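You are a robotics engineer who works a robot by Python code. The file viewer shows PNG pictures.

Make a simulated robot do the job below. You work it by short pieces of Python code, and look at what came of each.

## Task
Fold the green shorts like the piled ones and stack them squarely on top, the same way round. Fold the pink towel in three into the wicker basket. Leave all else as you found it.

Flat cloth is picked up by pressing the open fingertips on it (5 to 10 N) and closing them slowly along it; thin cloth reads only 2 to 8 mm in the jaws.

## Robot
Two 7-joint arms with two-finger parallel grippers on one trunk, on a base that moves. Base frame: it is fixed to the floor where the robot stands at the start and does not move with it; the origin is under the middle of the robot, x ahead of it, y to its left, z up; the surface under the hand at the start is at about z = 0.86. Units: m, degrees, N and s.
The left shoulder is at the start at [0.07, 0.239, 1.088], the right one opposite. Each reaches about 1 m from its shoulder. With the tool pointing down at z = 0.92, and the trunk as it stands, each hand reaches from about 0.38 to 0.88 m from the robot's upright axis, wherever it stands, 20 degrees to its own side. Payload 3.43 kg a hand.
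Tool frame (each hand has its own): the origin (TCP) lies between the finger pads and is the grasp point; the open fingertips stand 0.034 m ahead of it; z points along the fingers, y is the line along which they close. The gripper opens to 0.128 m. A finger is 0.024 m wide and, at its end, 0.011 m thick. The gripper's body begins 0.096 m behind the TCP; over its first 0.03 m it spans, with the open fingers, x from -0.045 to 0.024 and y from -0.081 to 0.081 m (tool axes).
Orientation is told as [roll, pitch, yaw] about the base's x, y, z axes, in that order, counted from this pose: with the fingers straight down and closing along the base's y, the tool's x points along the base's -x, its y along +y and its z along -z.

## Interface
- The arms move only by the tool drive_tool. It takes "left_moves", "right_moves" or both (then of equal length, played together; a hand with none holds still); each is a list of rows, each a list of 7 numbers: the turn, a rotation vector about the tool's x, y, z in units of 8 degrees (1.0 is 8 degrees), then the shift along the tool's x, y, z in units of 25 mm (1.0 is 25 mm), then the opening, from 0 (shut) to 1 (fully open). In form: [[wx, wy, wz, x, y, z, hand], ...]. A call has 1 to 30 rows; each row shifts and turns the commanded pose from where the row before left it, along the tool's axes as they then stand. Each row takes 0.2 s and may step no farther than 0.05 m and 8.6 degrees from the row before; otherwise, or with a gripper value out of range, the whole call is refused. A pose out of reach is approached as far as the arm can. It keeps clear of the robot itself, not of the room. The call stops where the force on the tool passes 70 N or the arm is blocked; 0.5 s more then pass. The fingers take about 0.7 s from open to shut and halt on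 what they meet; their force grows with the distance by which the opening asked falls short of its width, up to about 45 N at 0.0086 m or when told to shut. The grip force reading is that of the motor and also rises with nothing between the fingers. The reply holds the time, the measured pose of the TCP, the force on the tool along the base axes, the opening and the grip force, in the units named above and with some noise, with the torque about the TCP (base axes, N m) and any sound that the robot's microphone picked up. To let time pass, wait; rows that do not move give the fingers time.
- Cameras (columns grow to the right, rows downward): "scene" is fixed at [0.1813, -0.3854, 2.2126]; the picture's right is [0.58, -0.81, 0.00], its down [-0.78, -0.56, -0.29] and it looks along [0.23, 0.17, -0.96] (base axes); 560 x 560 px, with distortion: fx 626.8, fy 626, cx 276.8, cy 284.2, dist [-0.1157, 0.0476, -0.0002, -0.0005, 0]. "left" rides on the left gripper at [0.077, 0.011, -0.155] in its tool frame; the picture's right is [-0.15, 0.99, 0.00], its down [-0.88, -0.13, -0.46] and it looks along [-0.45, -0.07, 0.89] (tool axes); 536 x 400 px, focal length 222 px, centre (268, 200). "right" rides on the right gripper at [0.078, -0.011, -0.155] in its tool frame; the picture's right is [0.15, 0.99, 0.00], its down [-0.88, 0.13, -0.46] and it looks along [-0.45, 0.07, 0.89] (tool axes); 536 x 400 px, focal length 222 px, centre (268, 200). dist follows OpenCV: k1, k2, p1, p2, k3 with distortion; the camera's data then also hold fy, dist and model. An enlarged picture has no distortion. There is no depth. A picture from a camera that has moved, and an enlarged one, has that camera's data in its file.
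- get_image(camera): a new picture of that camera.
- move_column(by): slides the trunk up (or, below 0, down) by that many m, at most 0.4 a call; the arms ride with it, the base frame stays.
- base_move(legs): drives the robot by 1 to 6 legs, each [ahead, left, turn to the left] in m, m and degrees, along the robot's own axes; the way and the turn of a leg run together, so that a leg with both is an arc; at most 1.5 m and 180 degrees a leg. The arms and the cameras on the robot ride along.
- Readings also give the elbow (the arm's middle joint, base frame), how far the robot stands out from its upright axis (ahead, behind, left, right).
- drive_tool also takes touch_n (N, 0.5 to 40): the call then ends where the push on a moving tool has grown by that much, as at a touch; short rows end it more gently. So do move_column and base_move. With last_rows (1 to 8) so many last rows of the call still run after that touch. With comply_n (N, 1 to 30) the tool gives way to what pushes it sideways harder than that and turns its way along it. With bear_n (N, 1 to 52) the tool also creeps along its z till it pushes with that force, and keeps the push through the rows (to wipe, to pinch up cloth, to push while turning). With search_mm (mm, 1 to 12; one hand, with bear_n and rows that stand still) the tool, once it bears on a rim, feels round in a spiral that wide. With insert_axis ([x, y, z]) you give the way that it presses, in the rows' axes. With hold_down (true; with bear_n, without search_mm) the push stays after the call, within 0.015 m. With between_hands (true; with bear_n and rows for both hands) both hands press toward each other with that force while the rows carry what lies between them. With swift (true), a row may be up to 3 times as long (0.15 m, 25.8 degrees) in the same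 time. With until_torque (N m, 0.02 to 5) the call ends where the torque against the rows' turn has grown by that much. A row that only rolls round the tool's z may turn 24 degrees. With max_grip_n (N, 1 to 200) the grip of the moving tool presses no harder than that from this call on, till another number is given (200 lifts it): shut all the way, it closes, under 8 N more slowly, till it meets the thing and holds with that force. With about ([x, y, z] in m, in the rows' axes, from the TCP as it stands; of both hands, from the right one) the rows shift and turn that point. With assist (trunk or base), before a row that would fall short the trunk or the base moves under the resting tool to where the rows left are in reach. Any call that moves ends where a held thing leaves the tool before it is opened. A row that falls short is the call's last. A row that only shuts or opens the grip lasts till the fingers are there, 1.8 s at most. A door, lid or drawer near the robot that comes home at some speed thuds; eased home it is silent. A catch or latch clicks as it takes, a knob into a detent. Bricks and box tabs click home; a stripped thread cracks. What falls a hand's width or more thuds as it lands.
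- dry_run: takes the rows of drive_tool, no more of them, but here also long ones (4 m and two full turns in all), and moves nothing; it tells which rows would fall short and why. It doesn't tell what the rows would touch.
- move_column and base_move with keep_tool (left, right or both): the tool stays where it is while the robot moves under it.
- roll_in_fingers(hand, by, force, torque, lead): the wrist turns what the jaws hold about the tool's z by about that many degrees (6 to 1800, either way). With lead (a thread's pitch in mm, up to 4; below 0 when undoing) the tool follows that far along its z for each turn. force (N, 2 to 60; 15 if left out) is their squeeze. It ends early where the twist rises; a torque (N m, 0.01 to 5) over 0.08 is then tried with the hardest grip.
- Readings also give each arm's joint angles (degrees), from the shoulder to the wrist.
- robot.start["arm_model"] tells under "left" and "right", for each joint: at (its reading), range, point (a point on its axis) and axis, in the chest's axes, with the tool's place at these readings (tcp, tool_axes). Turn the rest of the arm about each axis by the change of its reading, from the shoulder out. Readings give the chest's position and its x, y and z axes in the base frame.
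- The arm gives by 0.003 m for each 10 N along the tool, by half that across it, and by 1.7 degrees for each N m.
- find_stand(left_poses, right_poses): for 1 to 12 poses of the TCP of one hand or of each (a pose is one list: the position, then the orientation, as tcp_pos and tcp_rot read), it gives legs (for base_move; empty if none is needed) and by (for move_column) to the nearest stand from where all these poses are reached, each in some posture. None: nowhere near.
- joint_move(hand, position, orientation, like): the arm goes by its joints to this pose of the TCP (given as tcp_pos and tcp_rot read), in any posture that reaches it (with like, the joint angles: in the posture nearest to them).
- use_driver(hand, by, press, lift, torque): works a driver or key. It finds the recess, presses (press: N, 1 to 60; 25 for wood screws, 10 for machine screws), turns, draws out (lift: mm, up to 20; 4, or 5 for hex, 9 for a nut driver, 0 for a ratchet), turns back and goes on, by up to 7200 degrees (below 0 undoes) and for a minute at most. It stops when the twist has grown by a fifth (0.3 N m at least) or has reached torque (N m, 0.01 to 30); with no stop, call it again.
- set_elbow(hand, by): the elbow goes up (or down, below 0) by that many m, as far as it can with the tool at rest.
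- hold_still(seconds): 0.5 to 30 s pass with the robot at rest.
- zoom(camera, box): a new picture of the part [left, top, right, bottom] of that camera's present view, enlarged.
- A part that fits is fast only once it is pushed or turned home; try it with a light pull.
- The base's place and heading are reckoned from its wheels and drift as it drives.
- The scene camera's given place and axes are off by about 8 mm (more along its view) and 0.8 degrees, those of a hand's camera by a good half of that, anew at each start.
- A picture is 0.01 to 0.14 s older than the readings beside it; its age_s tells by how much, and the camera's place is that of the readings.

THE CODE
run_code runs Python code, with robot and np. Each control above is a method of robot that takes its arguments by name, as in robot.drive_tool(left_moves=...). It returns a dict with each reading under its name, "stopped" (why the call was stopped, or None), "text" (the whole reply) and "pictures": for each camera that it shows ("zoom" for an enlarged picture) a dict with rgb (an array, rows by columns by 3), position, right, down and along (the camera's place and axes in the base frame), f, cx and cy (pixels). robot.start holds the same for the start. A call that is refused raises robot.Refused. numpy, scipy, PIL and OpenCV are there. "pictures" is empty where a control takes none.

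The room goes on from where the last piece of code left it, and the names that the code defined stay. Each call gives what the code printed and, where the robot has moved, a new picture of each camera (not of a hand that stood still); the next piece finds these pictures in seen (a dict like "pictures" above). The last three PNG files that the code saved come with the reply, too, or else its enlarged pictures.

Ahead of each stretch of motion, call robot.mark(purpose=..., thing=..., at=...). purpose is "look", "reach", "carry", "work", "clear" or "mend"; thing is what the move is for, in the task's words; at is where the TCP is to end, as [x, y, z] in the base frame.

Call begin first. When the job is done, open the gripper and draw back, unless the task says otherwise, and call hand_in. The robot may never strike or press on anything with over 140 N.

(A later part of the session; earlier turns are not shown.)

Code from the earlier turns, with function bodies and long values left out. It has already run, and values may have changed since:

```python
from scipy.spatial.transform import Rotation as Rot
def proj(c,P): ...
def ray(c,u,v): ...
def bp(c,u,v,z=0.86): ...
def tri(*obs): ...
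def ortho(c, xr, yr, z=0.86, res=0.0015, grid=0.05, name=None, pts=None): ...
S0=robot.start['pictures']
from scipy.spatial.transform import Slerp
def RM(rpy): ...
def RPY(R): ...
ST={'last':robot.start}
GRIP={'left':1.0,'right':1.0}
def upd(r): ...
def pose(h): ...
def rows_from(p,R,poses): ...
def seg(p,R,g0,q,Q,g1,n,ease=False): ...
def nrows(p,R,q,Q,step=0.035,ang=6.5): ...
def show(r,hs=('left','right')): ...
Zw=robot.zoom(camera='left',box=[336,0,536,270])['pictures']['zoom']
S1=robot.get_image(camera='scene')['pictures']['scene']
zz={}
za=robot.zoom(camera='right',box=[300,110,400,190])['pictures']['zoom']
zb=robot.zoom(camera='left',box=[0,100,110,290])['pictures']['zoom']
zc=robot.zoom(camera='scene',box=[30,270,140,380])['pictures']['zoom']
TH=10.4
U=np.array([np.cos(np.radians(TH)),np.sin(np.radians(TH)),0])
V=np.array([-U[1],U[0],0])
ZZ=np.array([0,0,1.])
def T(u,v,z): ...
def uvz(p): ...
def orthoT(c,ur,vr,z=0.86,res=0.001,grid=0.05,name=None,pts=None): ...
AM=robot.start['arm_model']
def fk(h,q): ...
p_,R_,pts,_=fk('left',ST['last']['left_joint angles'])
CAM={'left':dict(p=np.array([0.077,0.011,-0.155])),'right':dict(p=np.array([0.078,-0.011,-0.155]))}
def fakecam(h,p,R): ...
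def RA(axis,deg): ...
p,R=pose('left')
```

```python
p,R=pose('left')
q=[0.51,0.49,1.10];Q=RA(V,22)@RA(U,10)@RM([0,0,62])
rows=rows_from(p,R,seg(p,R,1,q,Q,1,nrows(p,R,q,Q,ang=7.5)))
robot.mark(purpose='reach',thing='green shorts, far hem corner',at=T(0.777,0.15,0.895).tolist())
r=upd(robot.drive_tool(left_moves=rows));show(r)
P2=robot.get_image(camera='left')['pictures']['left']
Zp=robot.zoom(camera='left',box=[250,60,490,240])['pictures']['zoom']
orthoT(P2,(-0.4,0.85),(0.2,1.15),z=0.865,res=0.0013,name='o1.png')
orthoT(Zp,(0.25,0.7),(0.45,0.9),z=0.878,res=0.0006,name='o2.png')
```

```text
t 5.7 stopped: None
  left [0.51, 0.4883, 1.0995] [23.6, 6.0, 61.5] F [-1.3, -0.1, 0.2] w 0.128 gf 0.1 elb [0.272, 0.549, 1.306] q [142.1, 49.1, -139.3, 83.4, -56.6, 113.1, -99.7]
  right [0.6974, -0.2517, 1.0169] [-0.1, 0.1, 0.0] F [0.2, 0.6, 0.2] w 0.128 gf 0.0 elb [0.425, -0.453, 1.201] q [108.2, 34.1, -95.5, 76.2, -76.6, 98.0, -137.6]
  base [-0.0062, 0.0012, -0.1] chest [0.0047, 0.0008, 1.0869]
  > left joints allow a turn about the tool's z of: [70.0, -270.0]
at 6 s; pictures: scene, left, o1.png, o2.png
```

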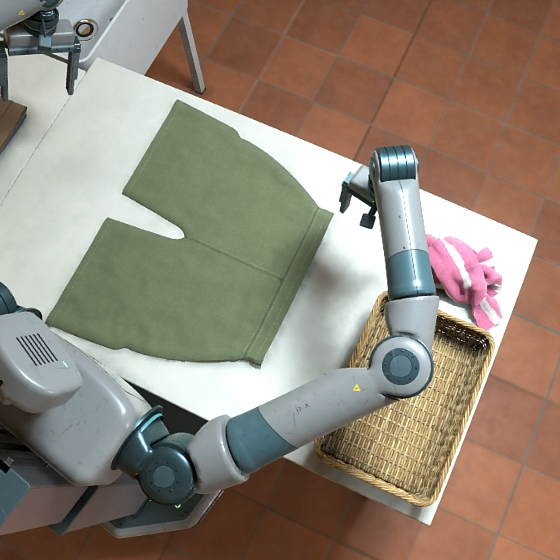

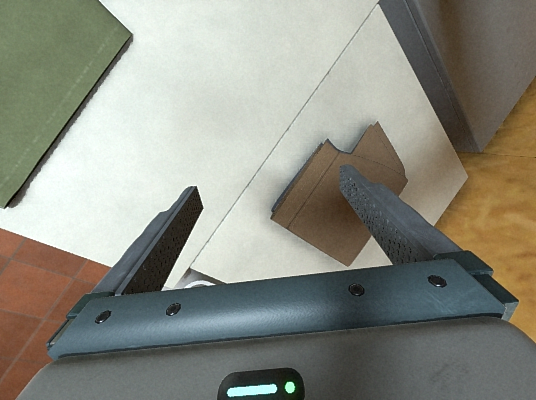

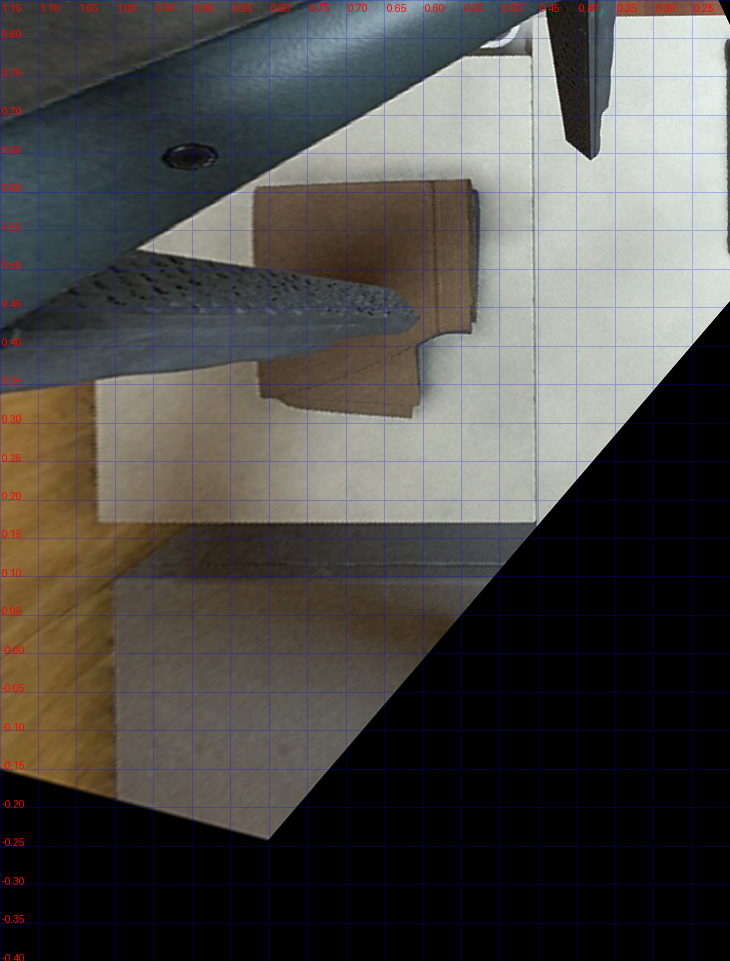

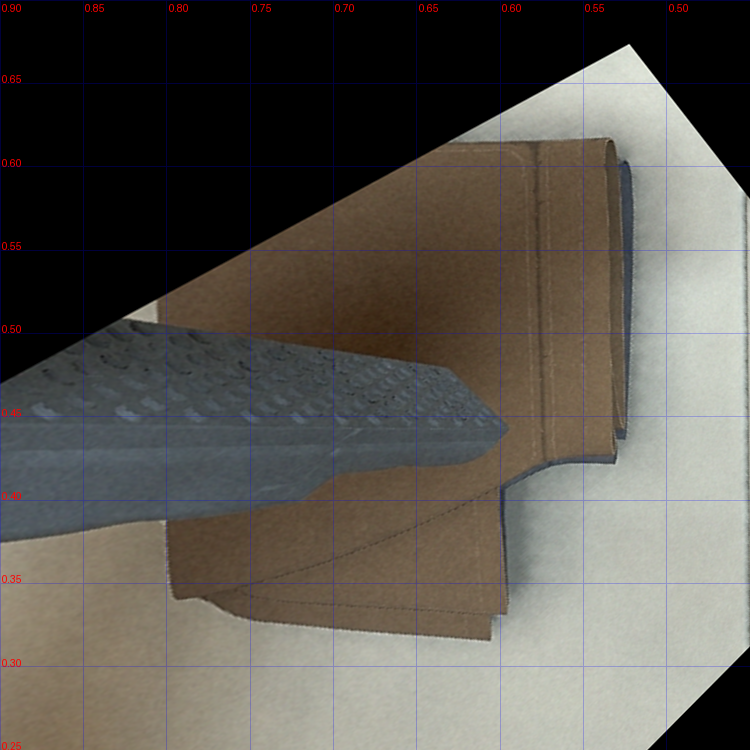

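```python
from scipy.interpolate import PchipInterpolator
from scipy.spatial.transform import RotationSpline
def path(h,wps,n=None,step=0.04,ang=7.5,start=None,ease=0.5):
    # wps: list of (p,R,g); smooth path through them, returns n poses
    p,R=pose(h) if start is None else start[:2]
    g=GRIP[h] if start is None else start[2]
    P=[p]+[np.array(w[0],float) for w in wps];Rs=[R]+[w[1] for w in wps];G=[g]+[w[2] for w in wps]
    L=[max(np.linalg.norm(P[i+1]-P[i])/step,np.degrees(Rot.from_matrix(Rs[i].T@Rs[i+1]).magnitude())/ang,0.3) for i in range(len(wps))]
    s=np.r_[0,np.cumsum(L)]
    if n is None: n=int(np.ceil(s[-1]*1.15))
    f=PchipInterpolator(s,np.array(P));sl=Slerp(s,Rot.from_matrix(Rs))
    out=[]
    for i in range(1,n+1):
        t=i/n; t=(1-ease*0.4)*t+ease*0.4*(0.5-0.5*np.cos(np.pi*t)); a=min(t*s[-1],s[-1])
        out.append((f(a),sl(a).as_matrix(),float(np.interp(a,s,G))))
    return out
def plen(h,wps,**k): return len(path(h,wps,**k))
def mk(L=None,Rr=None):
    kw={}
    if L is not None: kw['left_moves']=rows_from(*pose('left'),L)
    if Rr is not None: kw['right_moves']=rows_from(*pose('right'),Rr)
    return kw
def dry(L=None,Rr=None):
    t=robot.dry_run(**mk(L,Rr))['text'];print('dry:',t);return 'every row is in reach' in t and 'fall short' not in t
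def run(L=None,Rr=None,quiet=False,**k):
    r=upd(robot.drive_tool(**mk(L,Rr),**k))
    if L is not None: GRIP['left']=L[-1][2]
    if Rr is not None: GRIP['right']=Rr[-1][2]
    if not quiet: show(r)
    return r
def both(wl,wr,**k):
    n=max(plen('left',wl,**k),plen('right',wr,**k))
    return path('left',wl,n=n,**k),path('right',wr,n=n,**k)
def snap(cam): return robot.get_image(camera=cam)['pictures'][cam]
def tip(h):
    p,R=pose(h);return p+R[:,2]*0.034
W=0.056;g=W/0.128
aL,aR=-8.,-16.   # outward normal of the edge, table frame
def nvec(a): return np.cos(np.radians(a))*U+np.sin(np.radians(a))*V
eL=T(0.799,0.150,0);eR=T(0.699,-0.215,0)
gL=eL+nvec(aL)*(0.006-W/2);gR=eR+nvec(aR)*(0.006-W/2)
QL=RM([0,0,TH+aL+90]);QR=RM([0,0,TH+aR-90])
L,Rr=both([(gL+[-0.04,0.035,1.0],RM([4,0,88]),0.6),(gL+[0,0,0.925],QL,g)],[(gR+[0,-0.03,0.975],RM([0,0,-75]),0.55),(gR+[0,0,0.925],QR,g)])
print(len(L),gL,gR)
if dry(L,Rr):
    robot.mark(purpose='reach',thing='green shorts, far side edge',at=(gL+[0,0,0.896]).tolist())
    run(L,Rr)
    a=snap('left');b=snap('right')
    orthoT(a,(0.65,0.9),(0.03,0.28),z=0.864,res=0.0005,name='o1.png',pts=[uvz(tip('left')+nvec(aL)*W/2),uvz(tip('left')-nvec(aL)*W/2)])
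    orthoT(b,(0.57,0.82),(-0.34,-0.09),z=0.864,res=0.0005,name='o2.png',pts=[uvz(tip('right')+nvec(aR)*W/2),uvz(tip('right')-nvec(aR)*W/2)])
```

```text
15 [0.73681503 0.29084925 0.        ] [ 0.70443307 -0.08313816  0.        ]
dry: every row is in reach
t 10.0 stopped: None
  left [0.7366, 0.291, 0.9257] [-0.1, 0.2, 92.1] F [0.0, -0.2, -0.1] w 0.056 gf 0.0 elb [0.429, 0.436, 1.218] q [112.6, 30.9, -122.5, 69.8, -64.5, 78.3, -57.1]
  right [0.7037, -0.0836, 0.9253] [0.1, 0.1, -95.7] F [0.0, -0.1, 0.1] w 0.056 gf 0.1 elb [0.476, -0.34, 1.187] q [104.8, 17.7, -104.2, 74.6, -74.1, 84.4, -29.9]
  base [-0.0062, 0.0012, -0.1] chest [0.0056, 0.0007, 1.0877]
  > left joints allow a turn about the tool's z of: [110.0, -230.0]
  > right joints allow a turn about the tool's z of: [220.0, -140.0]
at 10 s; pictures: scene, right, left, o1.png, o2.png
```

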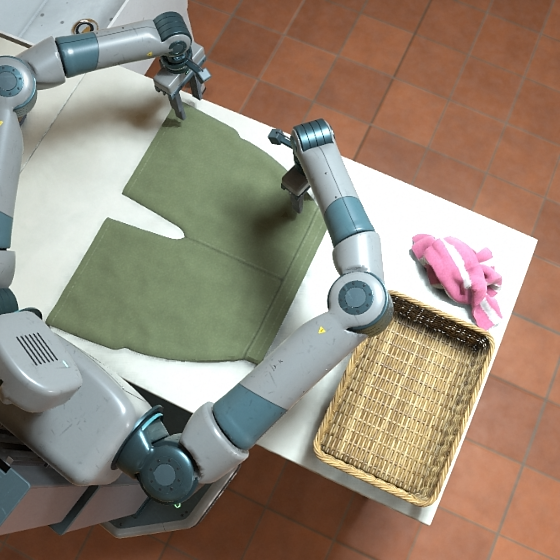

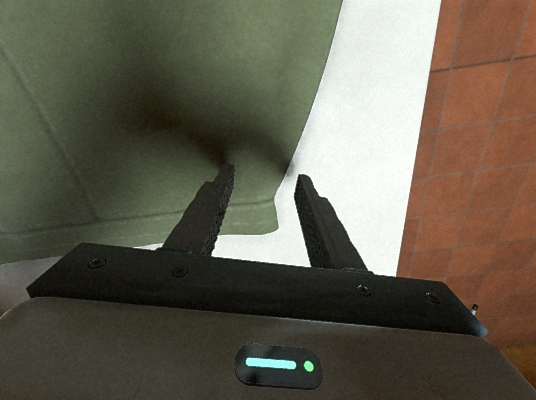

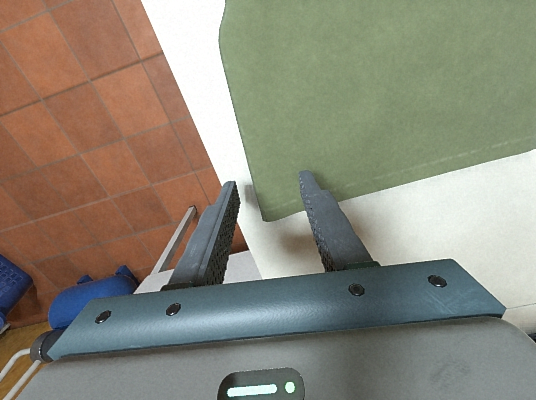

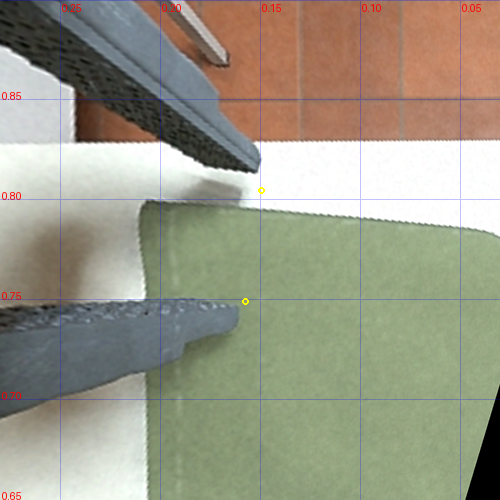

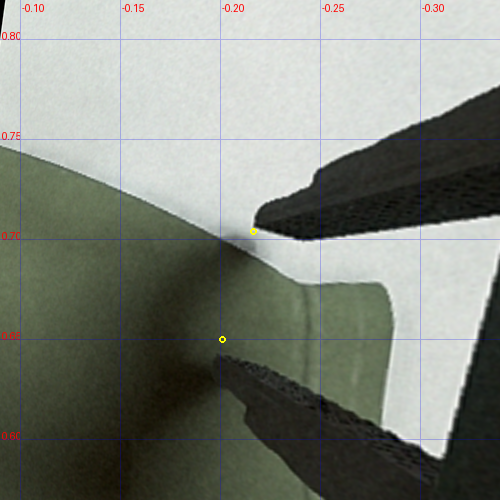

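```python
print(tri((S0['left'],314,234),(a,265,221)), tri((za,172,333),(b,275,232)))
def still(h,n,g=None):
    p,R=pose(h);return [(p,R,GRIP[h] if g is None else g)]*n
pl,Rl=pose('left');pr,Rr_=pose('right')
tl=gL+nvec(aL)*-0.002+V*0.004;tr=gR+nvec(aR)*-0.005
L=[(tl+[0,0,0.919],QL,g)]*9;Rr=[(tr+[0,0,0.919],QR,g)]*9
r=run(L,Rr,bear_n=7)
```

```text
(array([0.74478911, 0.33740448, 0.88112595]), [0.0011191010573307358, 0.0011191010573306241]) (array([ 0.71773093, -0.15678225,  0.86930976]), [0.0033391821234464865, 0.003339182123446587])
t 12.1 stopped: None
  left [0.7338, 0.2942, 0.8963] [-0.1, 0.1, 92.1] F [0.3, 0.8, 5.1] w 0.0559 gf 0.0 elb [0.431, 0.441, 1.204] q [110.4, 31.7, -122.8, 71.2, -66.1, 75.8, -56.3]
  right [0.6992, -0.0831, 0.8969] [0.1, 0.1, -95.7] F [0.3, 0.7, 3.4] w 0.056 gf 0.1 elb [0.479, -0.343, 1.172] q [102.7, 18.2, -104.9, 76.3, -75.8, 82.2, -28.6]
  base [-0.0062, 0.0012, -0.1] chest [0.0048, 0.0007, 1.0879]
  > left joints allow a turn about the tool's z of: [110.0, -230.0]
  > right joints allow a turn about the tool's z of: [220.0, -140.0]
at 12 s; pictures: scene, right, left
```

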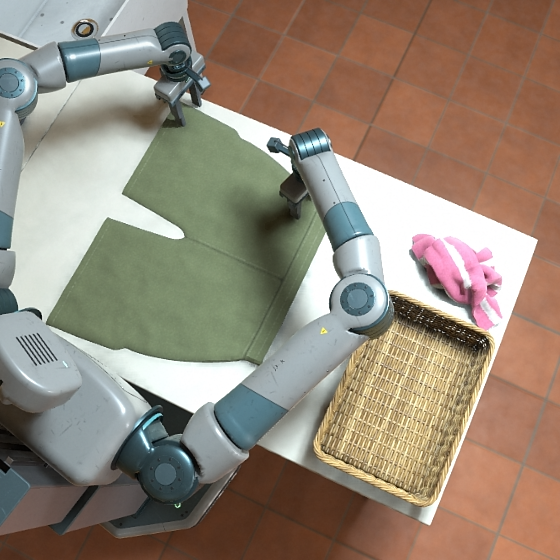

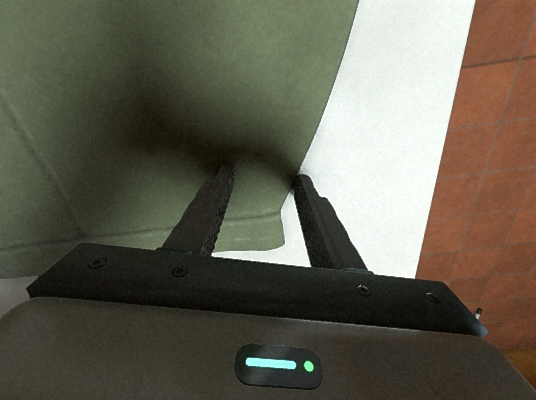

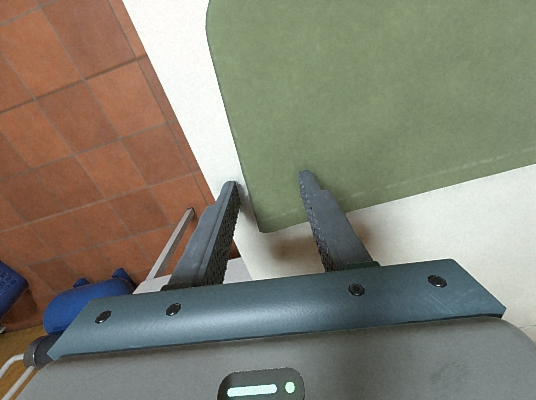

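```python
def pinch_poses(h,shift,n=9,pre=2,post=2):
    p,R=pose(h);g0=GRIP[h]
    out=[(p,R,g0)]*pre
    for i in range(1,n+1): out.append((p+np.array(shift)*i/n,R,g0*(1-i/n)))
    return out+[out[-1]]*post
robot.mark(purpose='reach',thing='green shorts, far side edge',at=(pose('left')[0]-nvec(aL)*0.024).tolist())
r=run(pinch_poses('left',-nvec(aL)*0.024),pinch_poses('right',-nvec(aR)*0.024),bear_n=7)
robot.zoom(camera='left',box=[190,120,350,260]);robot.zoom(camera='right',box=[190,120,350,260]);
```

```text
t 14.9 stopped: None
  left [0.7104, 0.2931, 0.8962] [-0.2, -0.1, 92.8] F [2.9, 0.1, 7.0] w 0.0085 gf 32.7 elb [0.42, 0.457, 1.211] q [112.1, 34.1, -123.4, 77.8, -67.5, 74.7, -51.9]
  right [0.6762, -0.0808, 0.8967] [0.2, 0.0, -95.7] F [2.7, 0.3, 7.2] w 0.0041 gf 45.0 elb [0.475, -0.354, 1.176] q [103.4, 19.7, -104.8, 82.1, -76.3, 81.6, -24.6]
  base [-0.0062, 0.0012, -0.1] chest [0.0045, 0.0005, 1.0878]
  > left joints allow a turn about the tool's z of: [120.0, -230.0]
  > right joints allow a turn about the tool's z of: [210.0, -140.0]
at 15 s; pictures: scene, right, left, 042_zoom.png, 043_zoom.png
```

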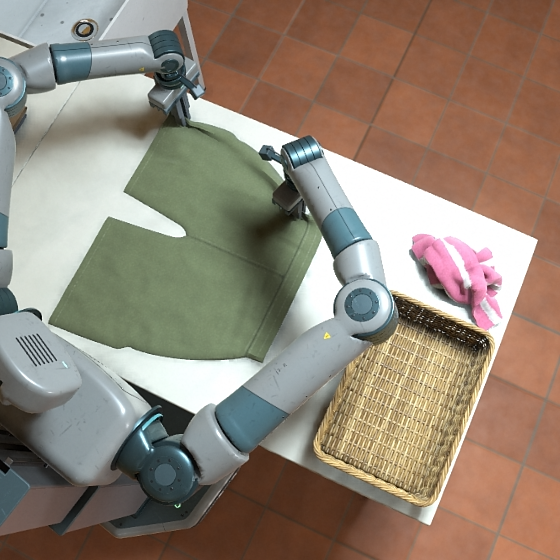

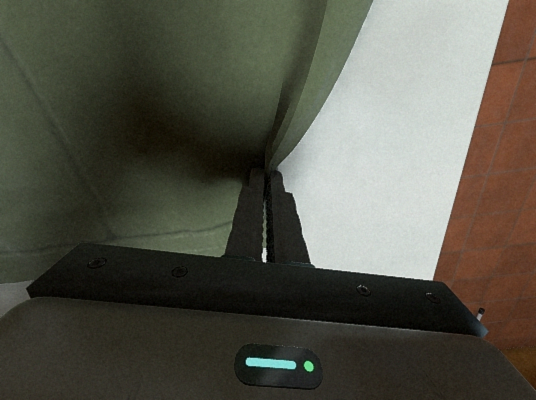

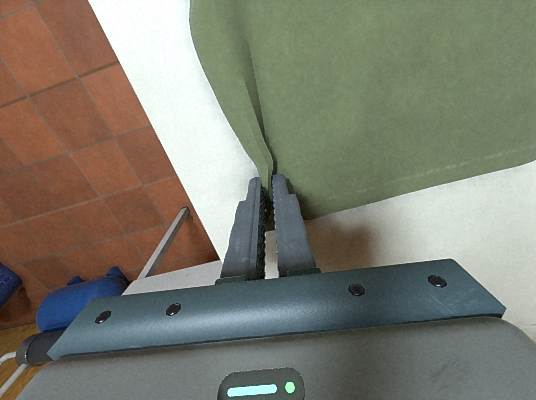

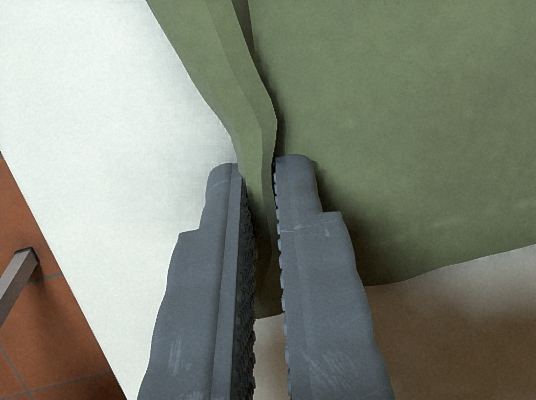

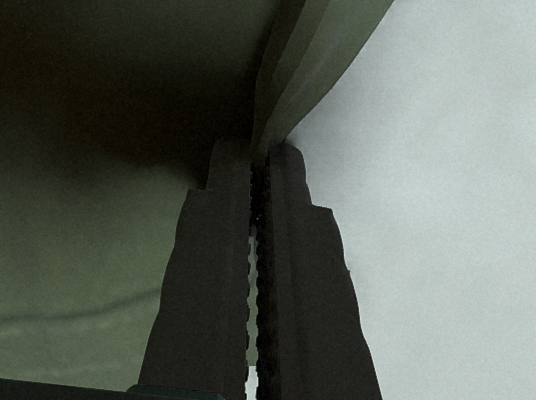

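```python
S2=snap('scene')
orthoT(S2,(0.1,0.88),(-0.4,0.3),z=0.866,res=0.0008,name='o1.png',pts=[uvz(tip('left')),uvz(tip('right'))])
print(uvz(tip('left')),uvz(tip('right')))
```

```text
[0.75176482 0.16008712 0.86220026] [ 0.65061911 -0.20157253  0.86270021]
at 15 s; pictures: o1.png
```

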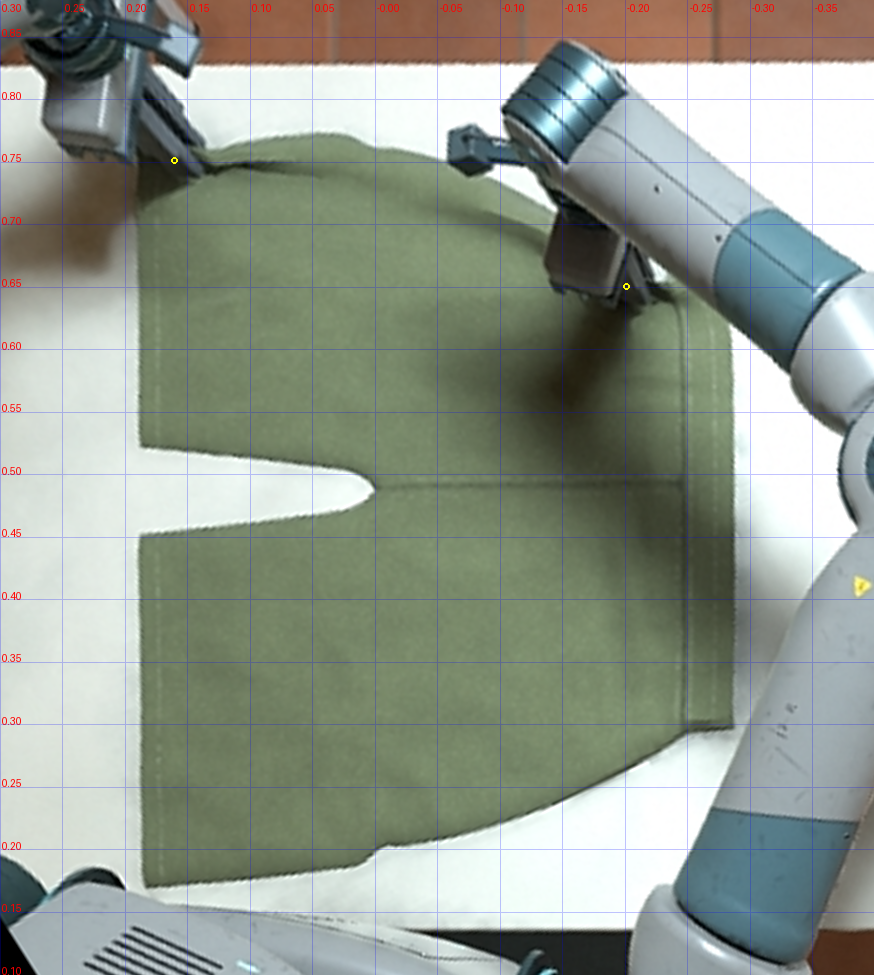

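```python
cL,cR=0.487,0.4925;RL,RR=0.261,0.156;vL,vR=0.160,-0.2015
def arcpose(h,phi,tiltmax=42,hend=0.014):
    c,Rad,v,a,sg=(cL,RL,vL,aL,90) if h=='left' else (cR,RR,vR,aR,-90)
    f=np.radians(phi);pn=1.55
    r=Rad/(abs(np.cos(f))**pn+abs(np.sin(f))**pn)**(1/pn)
    u=c+r*np.cos(f);z=0.863+0.96*r*np.sin(f)+hend*(phi/180)**4
    tilt=tiltmax*np.clip((phi-55)/(165-55),0,1)
    # ridge direction follows the flap
    al=np.radians(-a); d=np.sin(al)*np.cos(f)*U+np.cos(al)*V+0.5*np.sin(al)*np.sin(f)*ZZ; d/=np.linalg.norm(d)
    zt=np.sin(np.radians(tilt))*U-np.cos(np.radians(tilt))*ZZ; zt=zt-d*(zt@d); zt/=np.linalg.norm(zt)
    xt=-d if h=='left' else d
    Q=np.stack([xt,np.cross(zt,xt),zt],1)
    return (T(u,v,z)-zt*0.034,Q,0.0)
def base_now():
    b=ST['last']['robot x, y, heading'];return np.array([b[0],b[1],0]),b[2]
def virt(ps,bu,bv,head,dz=0):
    # poses as they would stand to the robot if its base were at table coords bu,bv, heading head (table frame), trunk +dz
    b0,h0=base_now();M=RA(ZZ,h0-(head+TH))
    return [(b0+M@(p-T(bu,bv,0))-dz*ZZ,M@R,g) for p,R,g in ps]
for phi1,bu,bv,hd,dz in [(90,-0.33,0,0,0),(105,-0.34,0,0,0),(115,-0.36,0,5,0),(105,-0.33,0,5,0.12)]:
    out={}
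    for h in('left','right'):
        A=[arcpose(h,f) for f in np.linspace(10,phi1,9)]
        B=[virt([A[-1]],bu*t,bv*t,-TH+(hd+TH)*t,dz*t)[0] for t in np.linspace(0.2,1,5)]
        C=virt([arcpose(h,f) for f in np.linspace(phi1,180,10)[1:]],bu,bv,hd,dz)
        out[h]=A+B+C
    print(phi1,bu,bv,hd,dz);dry(out['left'],out['right'])
```

```text
90 -0.33 0 0 0
dry: every row is in reach
105 -0.34 0 0 0
dry: every row is in reach
115 -0.36 0 5 0
dry: left hand would fall short: row 9 (row 9: joint 4 at its end (1 is at the shoulder); short by 0.011 m and 1.0 degrees; another posture of the arm reaches the last pose; with assist the robot looks for a place from which the rows are in reach)
105 -0.33 0 5 0.12
dry: every row is in reach
at 15 s; pictures: scene
```

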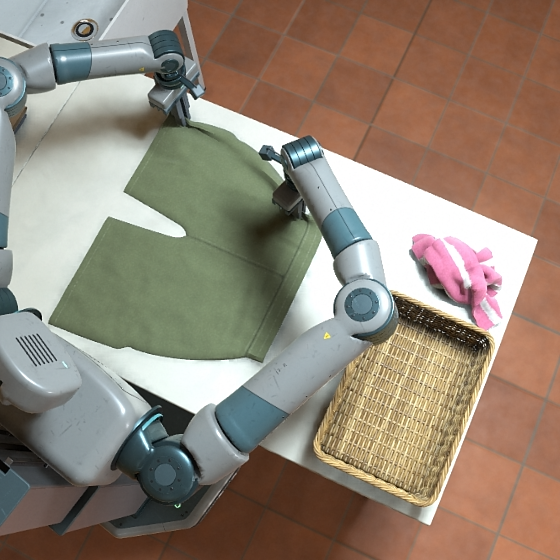

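```python
ph=[4,9,15,22,30,38,46,54,62,70,77,83,88,90]
robot.mark(purpose='work',thing='green shorts, far leg folded over the near one',at=arcpose('left',180)[0].tolist())
r=run([arcpose('left',f) for f in ph],[arcpose('right',f) for f in ph])
robot.zoom(camera='scene',box=[20,60,360,400]);
```

```text
t 18.4 stopped: None
  left [0.442, 0.2439, 1.1441] [-13.0, -4.0, 99.9] F [1.1, -0.6, -0.9] w 0.0036 gf 11.3 elb [0.237, 0.521, 1.366] q [151.4, 44.9, -115.2, 123.2, -58.0, 88.6, -12.7]
  right [0.5143, -0.1158, 1.0435] [12.9, 8.4, -79.8] F [-0.2, 0.3, -0.9] w 0.0041 gf 44.7 elb [0.381, -0.486, 1.252] q [118.1, 39.4, -93.8, 120.6, -73.9, 79.1, -17.6]
  base [-0.0062, 0.0012, -0.1] chest [0.0038, 0.0003, 1.0874]
  > left joints allow a turn about the tool's z of: [170.0, -190.0]
  > right joints allow a turn about the tool's z of: [220.0, -150.0]
at 18 s; pictures: scene, right, left, 052_zoom.png
```

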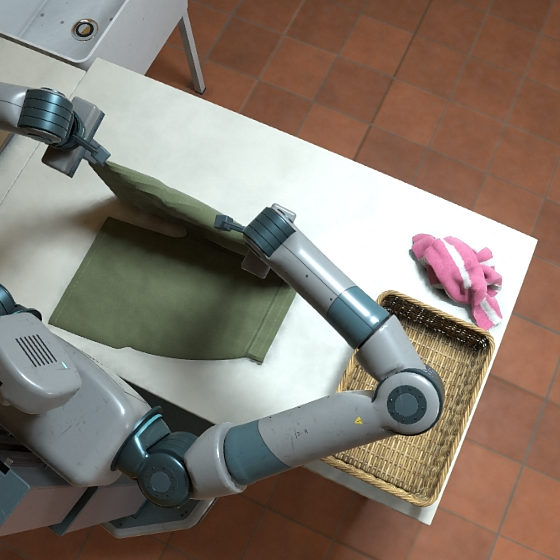

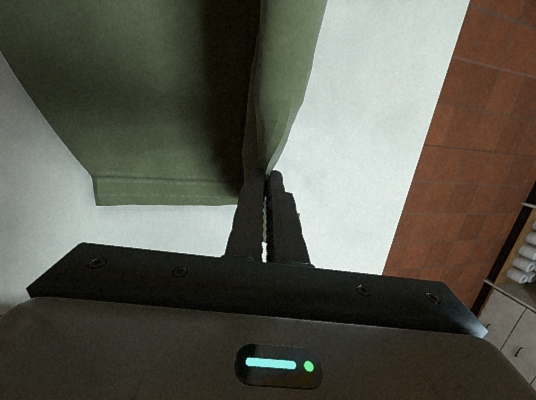

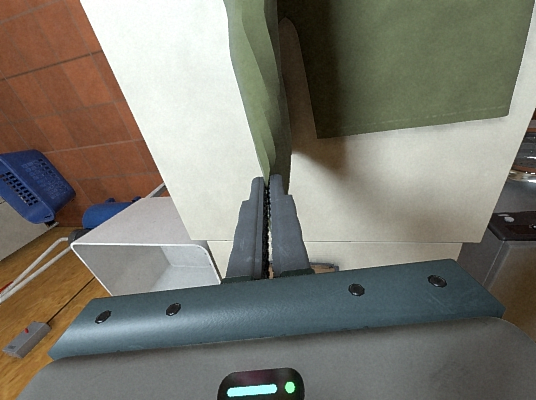

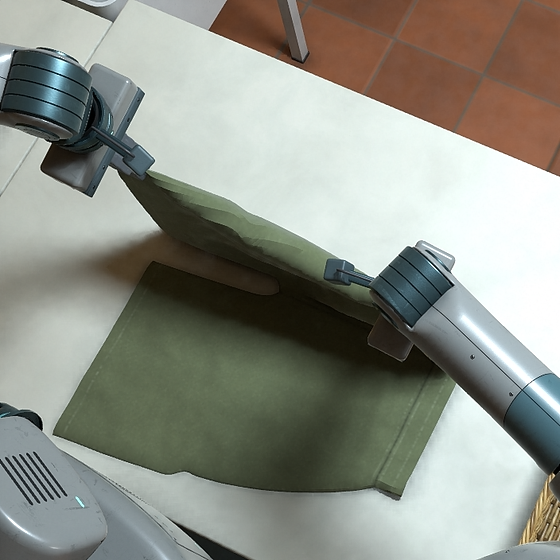

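```python
Zd=robot.zoom(camera='left',box=[416,120,536,330])['pictures']['zoom']
def leg_to(bu,bv,head):
    b0,h0=base_now();d=T(bu,bv,0)-b0;th=head+TH-h0
    dd=RA(ZZ,-(h0+th/2))@d; k=1 if abs(th)<1e-3 else np.radians(th)/2/np.sin(np.radians(th)/2)
    return [float(dd[0]*k),float(dd[1]*k),float(th)]
lg=leg_to(-0.33,-0.01,0);print(lg)
r=upd(robot.base_move(legs=[lg],keep_tool='both'));show(r)
print(uvz(base_now()[0]),base_now()[1]-TH,r['stands out'])
```

```text
[-0.322083869263487, -0.04196396975748703, 10.5]
t 27.6 stopped: None
  left [0.4427, 0.2521, 1.1445] [-13.2, -4.1, 100.4] F [0.6, -0.4, -0.5] w 0.0036 gf 10.8 elb [0.066, 0.299, 1.295] q [120.8, 10.6, -113.9, 42.6, -67.0, 91.1, -63.2]
  right [0.5167, -0.1061, 1.0433] [13.3, 8.3, -78.8] F [-0.5, 0.1, -0.2] w 0.0041 gf 45.0 elb [0.207, -0.361, 1.209] q [107.9, 24.2, -95.7, 57.9, -77.9, 84.3, -55.3]
  base [-0.3122, -0.0663, 11.3] chest [-0.3079, -0.0679, 1.0874]
[-0.31903943 -0.00885271  0.        ] 0.9000000000000004 [0.85, 0.3, 0.37, 0.46]
at 28 s; pictures: scene, right, left, 054_zoom.png
```

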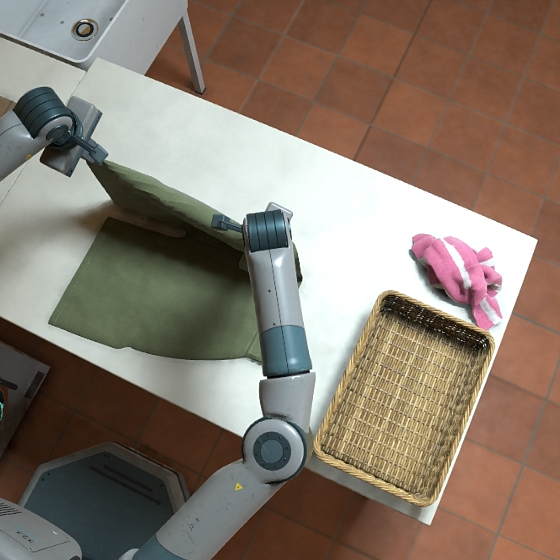

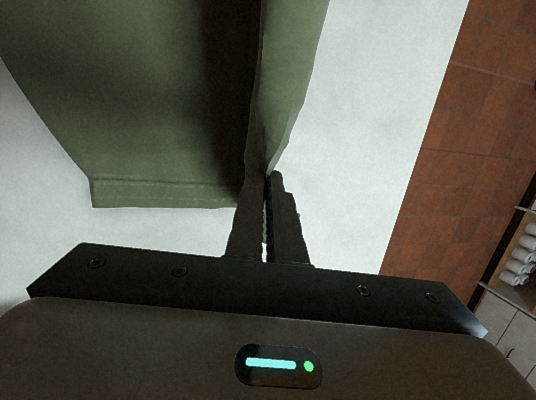

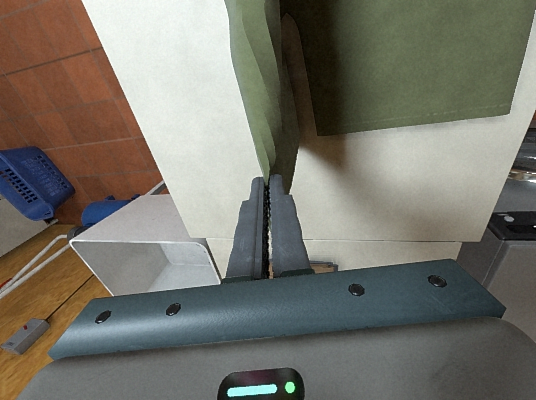

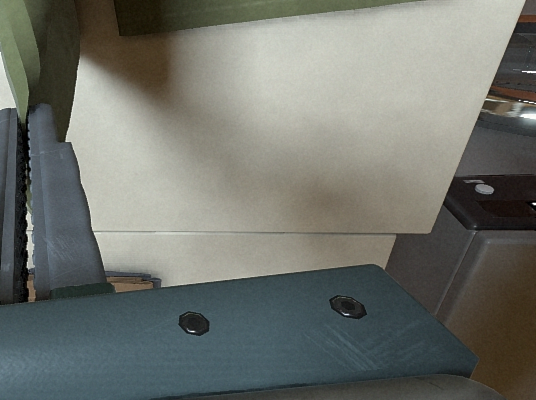

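```python
a=snap('left');b=snap('right');S3=snap('scene')
print(uvz(bp(a,317,136,0.866)),uvz(bp(a,509,114,0.866)),uvz(bp(b,92,207,0.866)))
zt=robot.zoom(camera='left',box=[290,60,536,250])['pictures']['zoom']
orthoT(a,(0.1,0.88),(-0.1,0.55),z=0.864,res=0.0009,name='o1.png')
orthoT(b,(0.1,0.88),(-0.45,0.0),z=0.864,res=0.0009,name='o2.png')
orthoT(S3,(-0.6,0.3),(-0.5,0.6),z=0.25,res=0.0013,grid=0.1,name='o3.png')
```

```text
[0.4549359  0.20452855 0.866     ] [0.17126646 0.19939669 0.866     ] [ 0.2914943  -0.28233586  0.866     ]
at 29 s; pictures: o1.png, o2.png, o3.png
```

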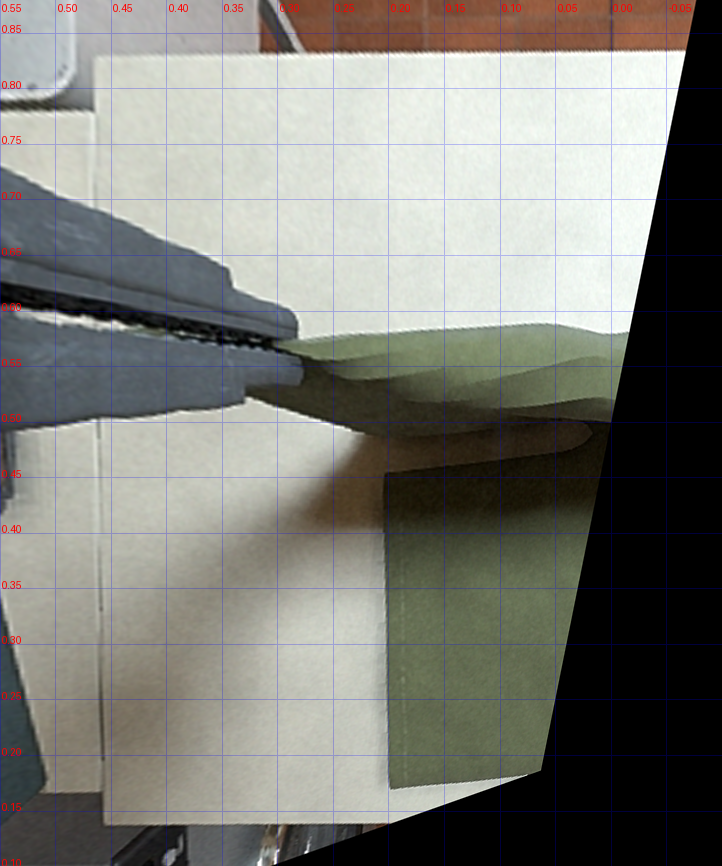

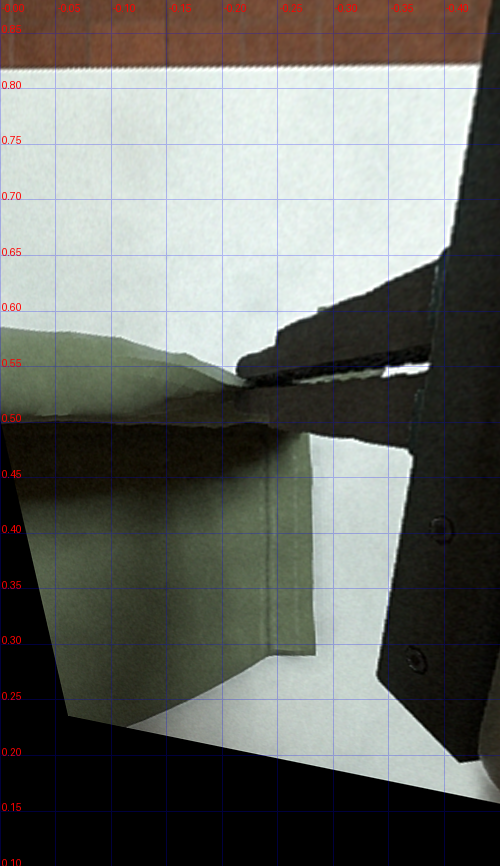

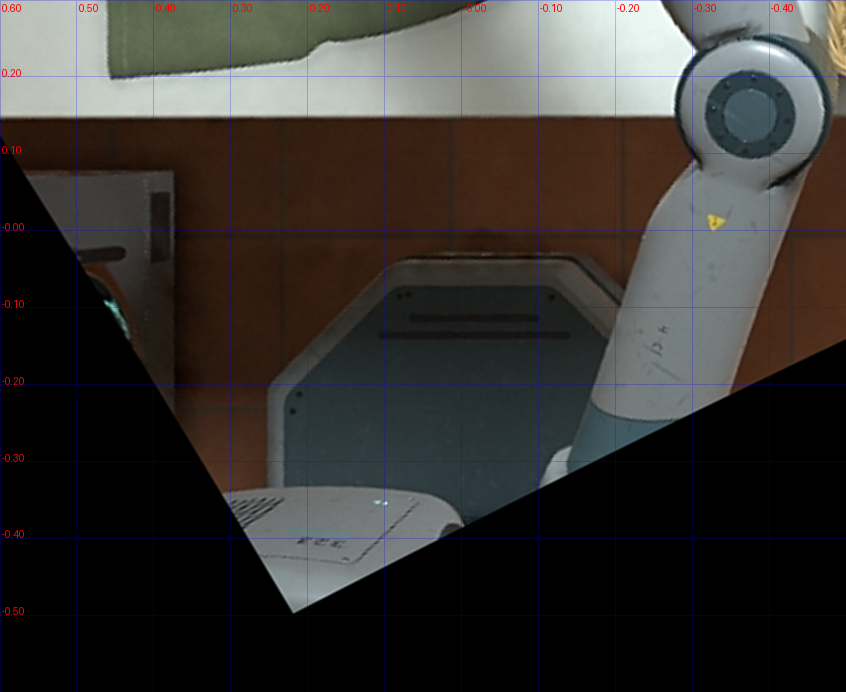

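```python
vL,vR=0.164,-0.197;cL,cR=0.489,0.4925
ph=[94,100,107,115,123,131,139,147,154,161,167,172,176,179,180]
L=[arcpose('left',f) for f in ph];Rr=[arcpose('right',f) for f in ph]
if dry(L,Rr):
    r=run(L,Rr)
    S4=snap('scene');a=snap('left');b=snap('right')
    Z=robot.zoom(camera='scene',box=[20,150,320,450])['pictures']['zoom']
    orthoT(Z,(0.08,0.6),(-0.35,0.3),z=0.87,res=0.0007,name='o1.png',pts=[uvz(tip('left')),uvz(tip('right'))])
```

```text
dry: every row is in reach
t 33.1 stopped: None
  left [0.1727, 0.1962, 0.9021] [-41.7, -0.2, 108.4] F [2.4, 0.1, -0.9] w 0.0036 gf 10.9 elb [0.012, 0.435, 1.256] q [118.8, 30.2, -125.6, 143.8, -128.9, 80.8, 37.3]
  right [0.3463, -0.1421, 0.9026] [40.9, 0.2, -63.8] F [-0.1, -0.9, 0.0] w 0.0041 gf 44.9 elb [0.147, -0.541, 1.13] q [99.7, 50.8, -103.2, 126.5, -127.5, 64.1, -18.3]
  base [-0.3122, -0.0663, 11.3] chest [-0.3093, -0.0684, 1.0874]
  > left joints allow a turn about the tool's z of: [220.0, -160.0]
  > right joints allow a turn about the tool's z of: [240.0, -180.0]
at 33 s; pictures: scene, right, left, o1.png
```

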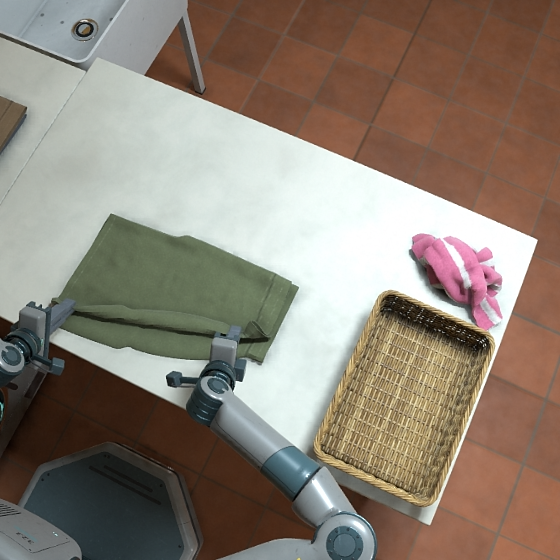

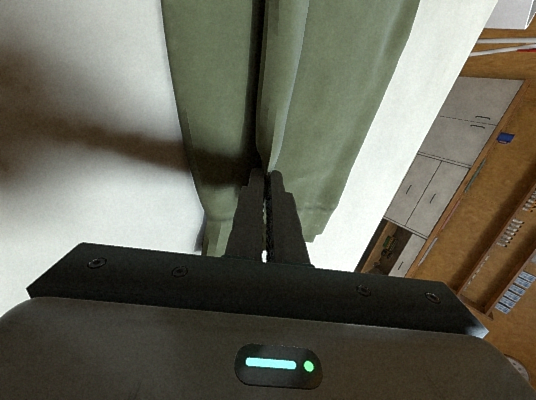

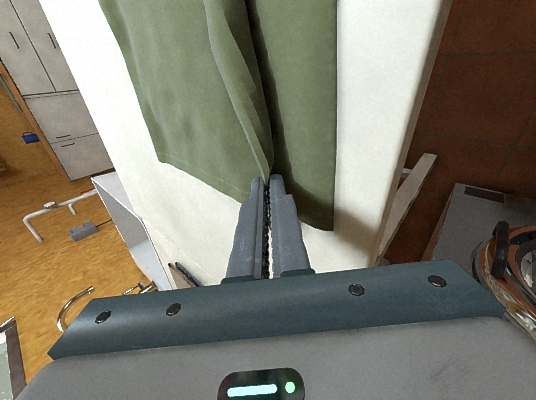

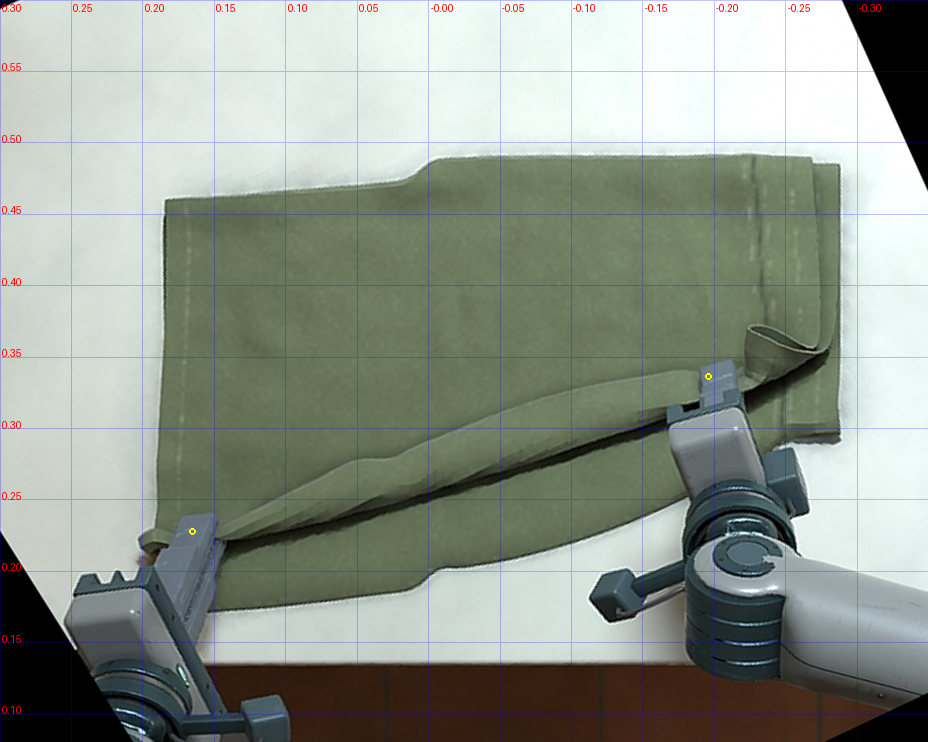

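```python
aleg=a
Zleg=robot.zoom(camera='left',box=[356,130,536,330])['pictures']['zoom']
def release_poses(h,w=0.034,back=0.075,up=0.03):
    p,R=pose(h);y=R[:,1]*np.sign(R[2,1])  # toward the upper finger
    out=[]
    for t in (0.5,1.0,1.0): out.append((p+y*(w-0.004)/2*t*0.8,R,w/0.128*t))
    p1=out[-1][0]
    for t in (0.12,0.3,0.55,0.8,1.0): out.append((p1-R[:,2]*back*t+ZZ*up*t*t,R,w/0.128))
    return out
L=release_poses('left',back=0.045,up=0.05);Rr=release_poses('right',back=0.06,up=0.04)
if dry(L,Rr):
    robot.mark(purpose='clear',thing='green shorts',at=L[-1][0].tolist())
    r=run(L,Rr)
    S4=snap('scene');a=snap('left');b=snap('right')
    Z=robot.zoom(camera='scene',box=[20,150,320,450])['pictures']['zoom']
    orthoT(Z,(0.08,0.6),(-0.35,0.3),z=0.87,res=0.0007,name='o1.png',pts=[uvz(tip('left')),uvz(tip('right'))])
```

```text
dry: left hand would fall short: row 7 (row 7: joint 4 at its end (1 is at the shoulder); short by 0.027 m and 0.0 degrees; the last pose is in reach with the trunk moved by -0.05 m; with assist the robot looks for a place from which the rows are in reach)
at 33 s; pictures: scene, 068_zoom.png
```

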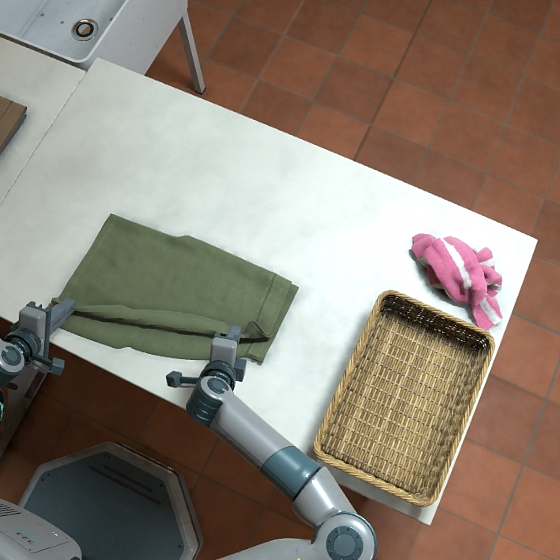

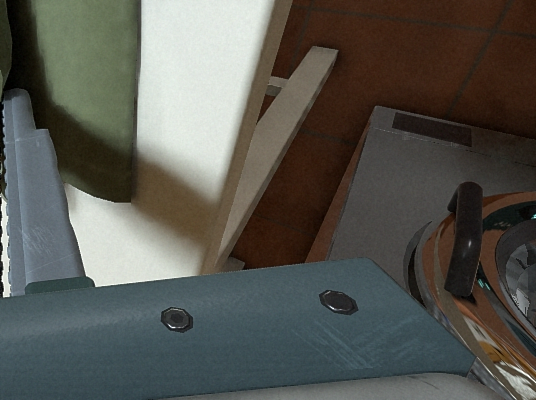

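```python
def release_poses(h,w=0.034,back=0.075,up=0.03,rot=None):
    p,R=pose(h);y=R[:,1]*np.sign(R[2,1]);tp=tip(h)
    out=[]
    for t in (0.5,1.0,1.0): out.append((p+y*(w-0.004)/2*t*0.8,R,w/0.128*t))
    t1=out[-1][0]+R[:,2]*0.034
    for t in (0.12,0.3,0.55,0.8,1.0):
        Q=R if rot is None else RA(rot[0],rot[1]*t)@R
        out.append((t1-R[:,2]*back*t+ZZ*up*t*t-Q[:,2]*0.034,Q,w/0.128))
    return out
L=release_poses('left',back=0.06,up=0.04,rot=(V,24));Rr=release_poses('right',back=0.06,up=0.04,rot=(V,20))
print(RPY(L[-1][1]),RPY(Rr[-1][1]))
if dry(L,Rr):
    robot.mark(purpose='clear',thing='green shorts',at=L[-1][0].tolist())
    r=run(L,Rr)
    S4=snap('scene');a=snap('left');b=snap('right')
    Z=robot.zoom(camera='scene',box=[20,150,320,450])['pictures']['zoom']
    orthoT(Z,(0.08,0.6),(-0.35,0.3),z=0.87,res=0.0007,name='o1.png',pts=[uvz(tip('left')),uvz(tip('right'))])
```

```text
[-17.90281708  -3.42806459 107.63537571] [ 21.59249705   5.5321859  -64.77568494]
dry: every row is in reach
t 36.0 stopped: None
  left [0.1549, 0.1885, 1.0013] [-18.2, -3.3, 107.7] F [0.8, 0.2, -0.7] w 0.0337 gf 0.1 elb [-0.054, 0.445, 1.329] q [132.8, 34.0, -117.1, 128.4, -81.1, 73.1, 3.2]
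  right [0.3286, -0.1529, 1.0008] [21.4, 5.4, -64.7] F [-0.4, -0.7, -0.3] w 0.034 gf 0.1 elb [0.142, -0.527, 1.199] q [111.8, 48.1, -97.5, 113.4, -86.9, 74.7, -36.9]
  base [-0.3122, -0.0663, 11.3] chest [-0.3094, -0.0684, 1.0871]
  > left joints allow a turn about the tool's z of: [170.0, -180.0]
  > right joints allow a turn about the tool's z of: [210.0, -130.0]
at 36 s; pictures: scene, right, left, o1.png
```

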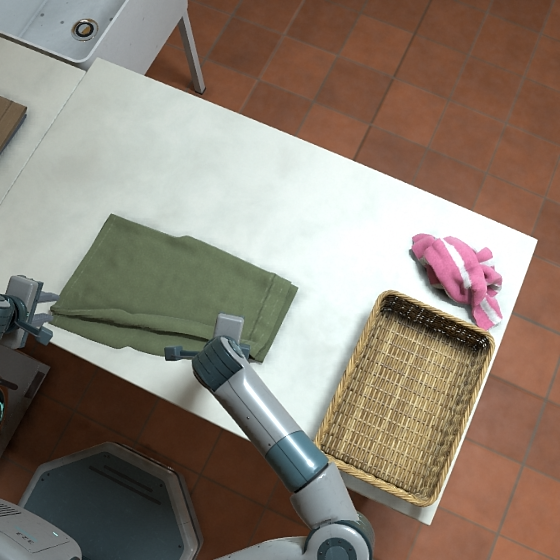

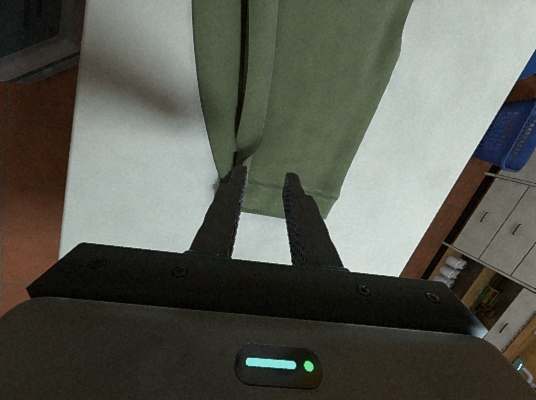

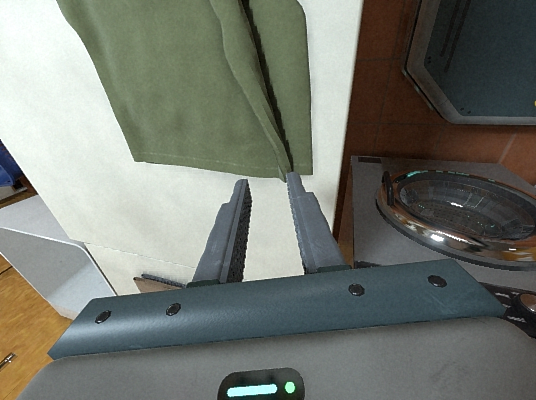

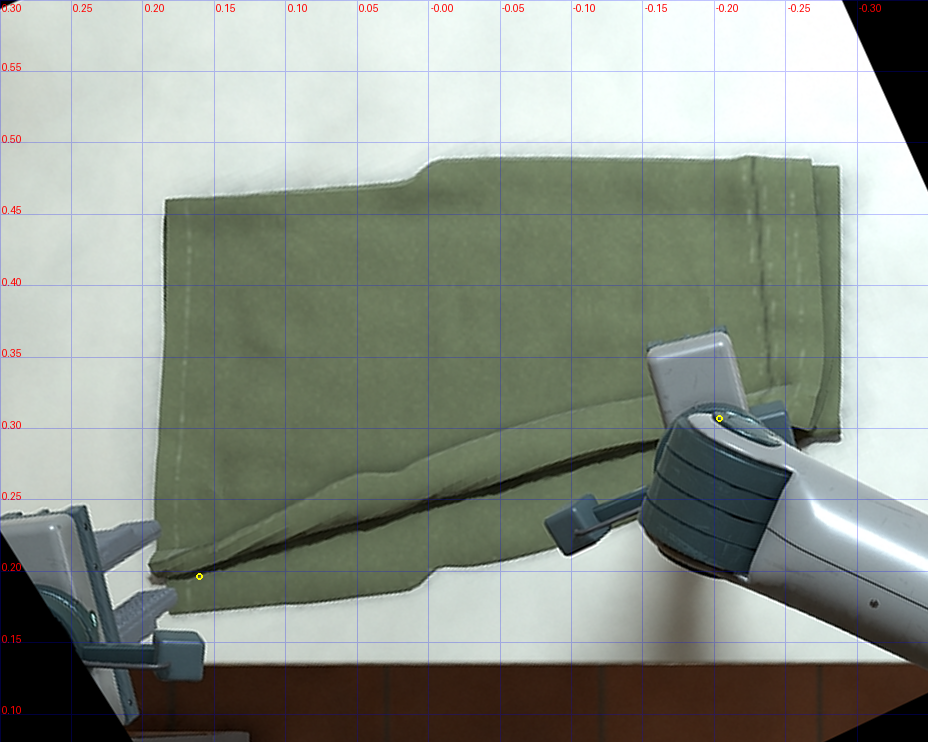

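```python
robot.zoom(camera='left',box=[190,60,350,200]);robot.zoom(camera='right',box=[170,80,350,230]);robot.zoom(camera='scene',box=[40,260,200,380]);
```

```text
at 36 s; pictures: 078_zoom.png, 079_zoom.png, 080_zoom.png
```

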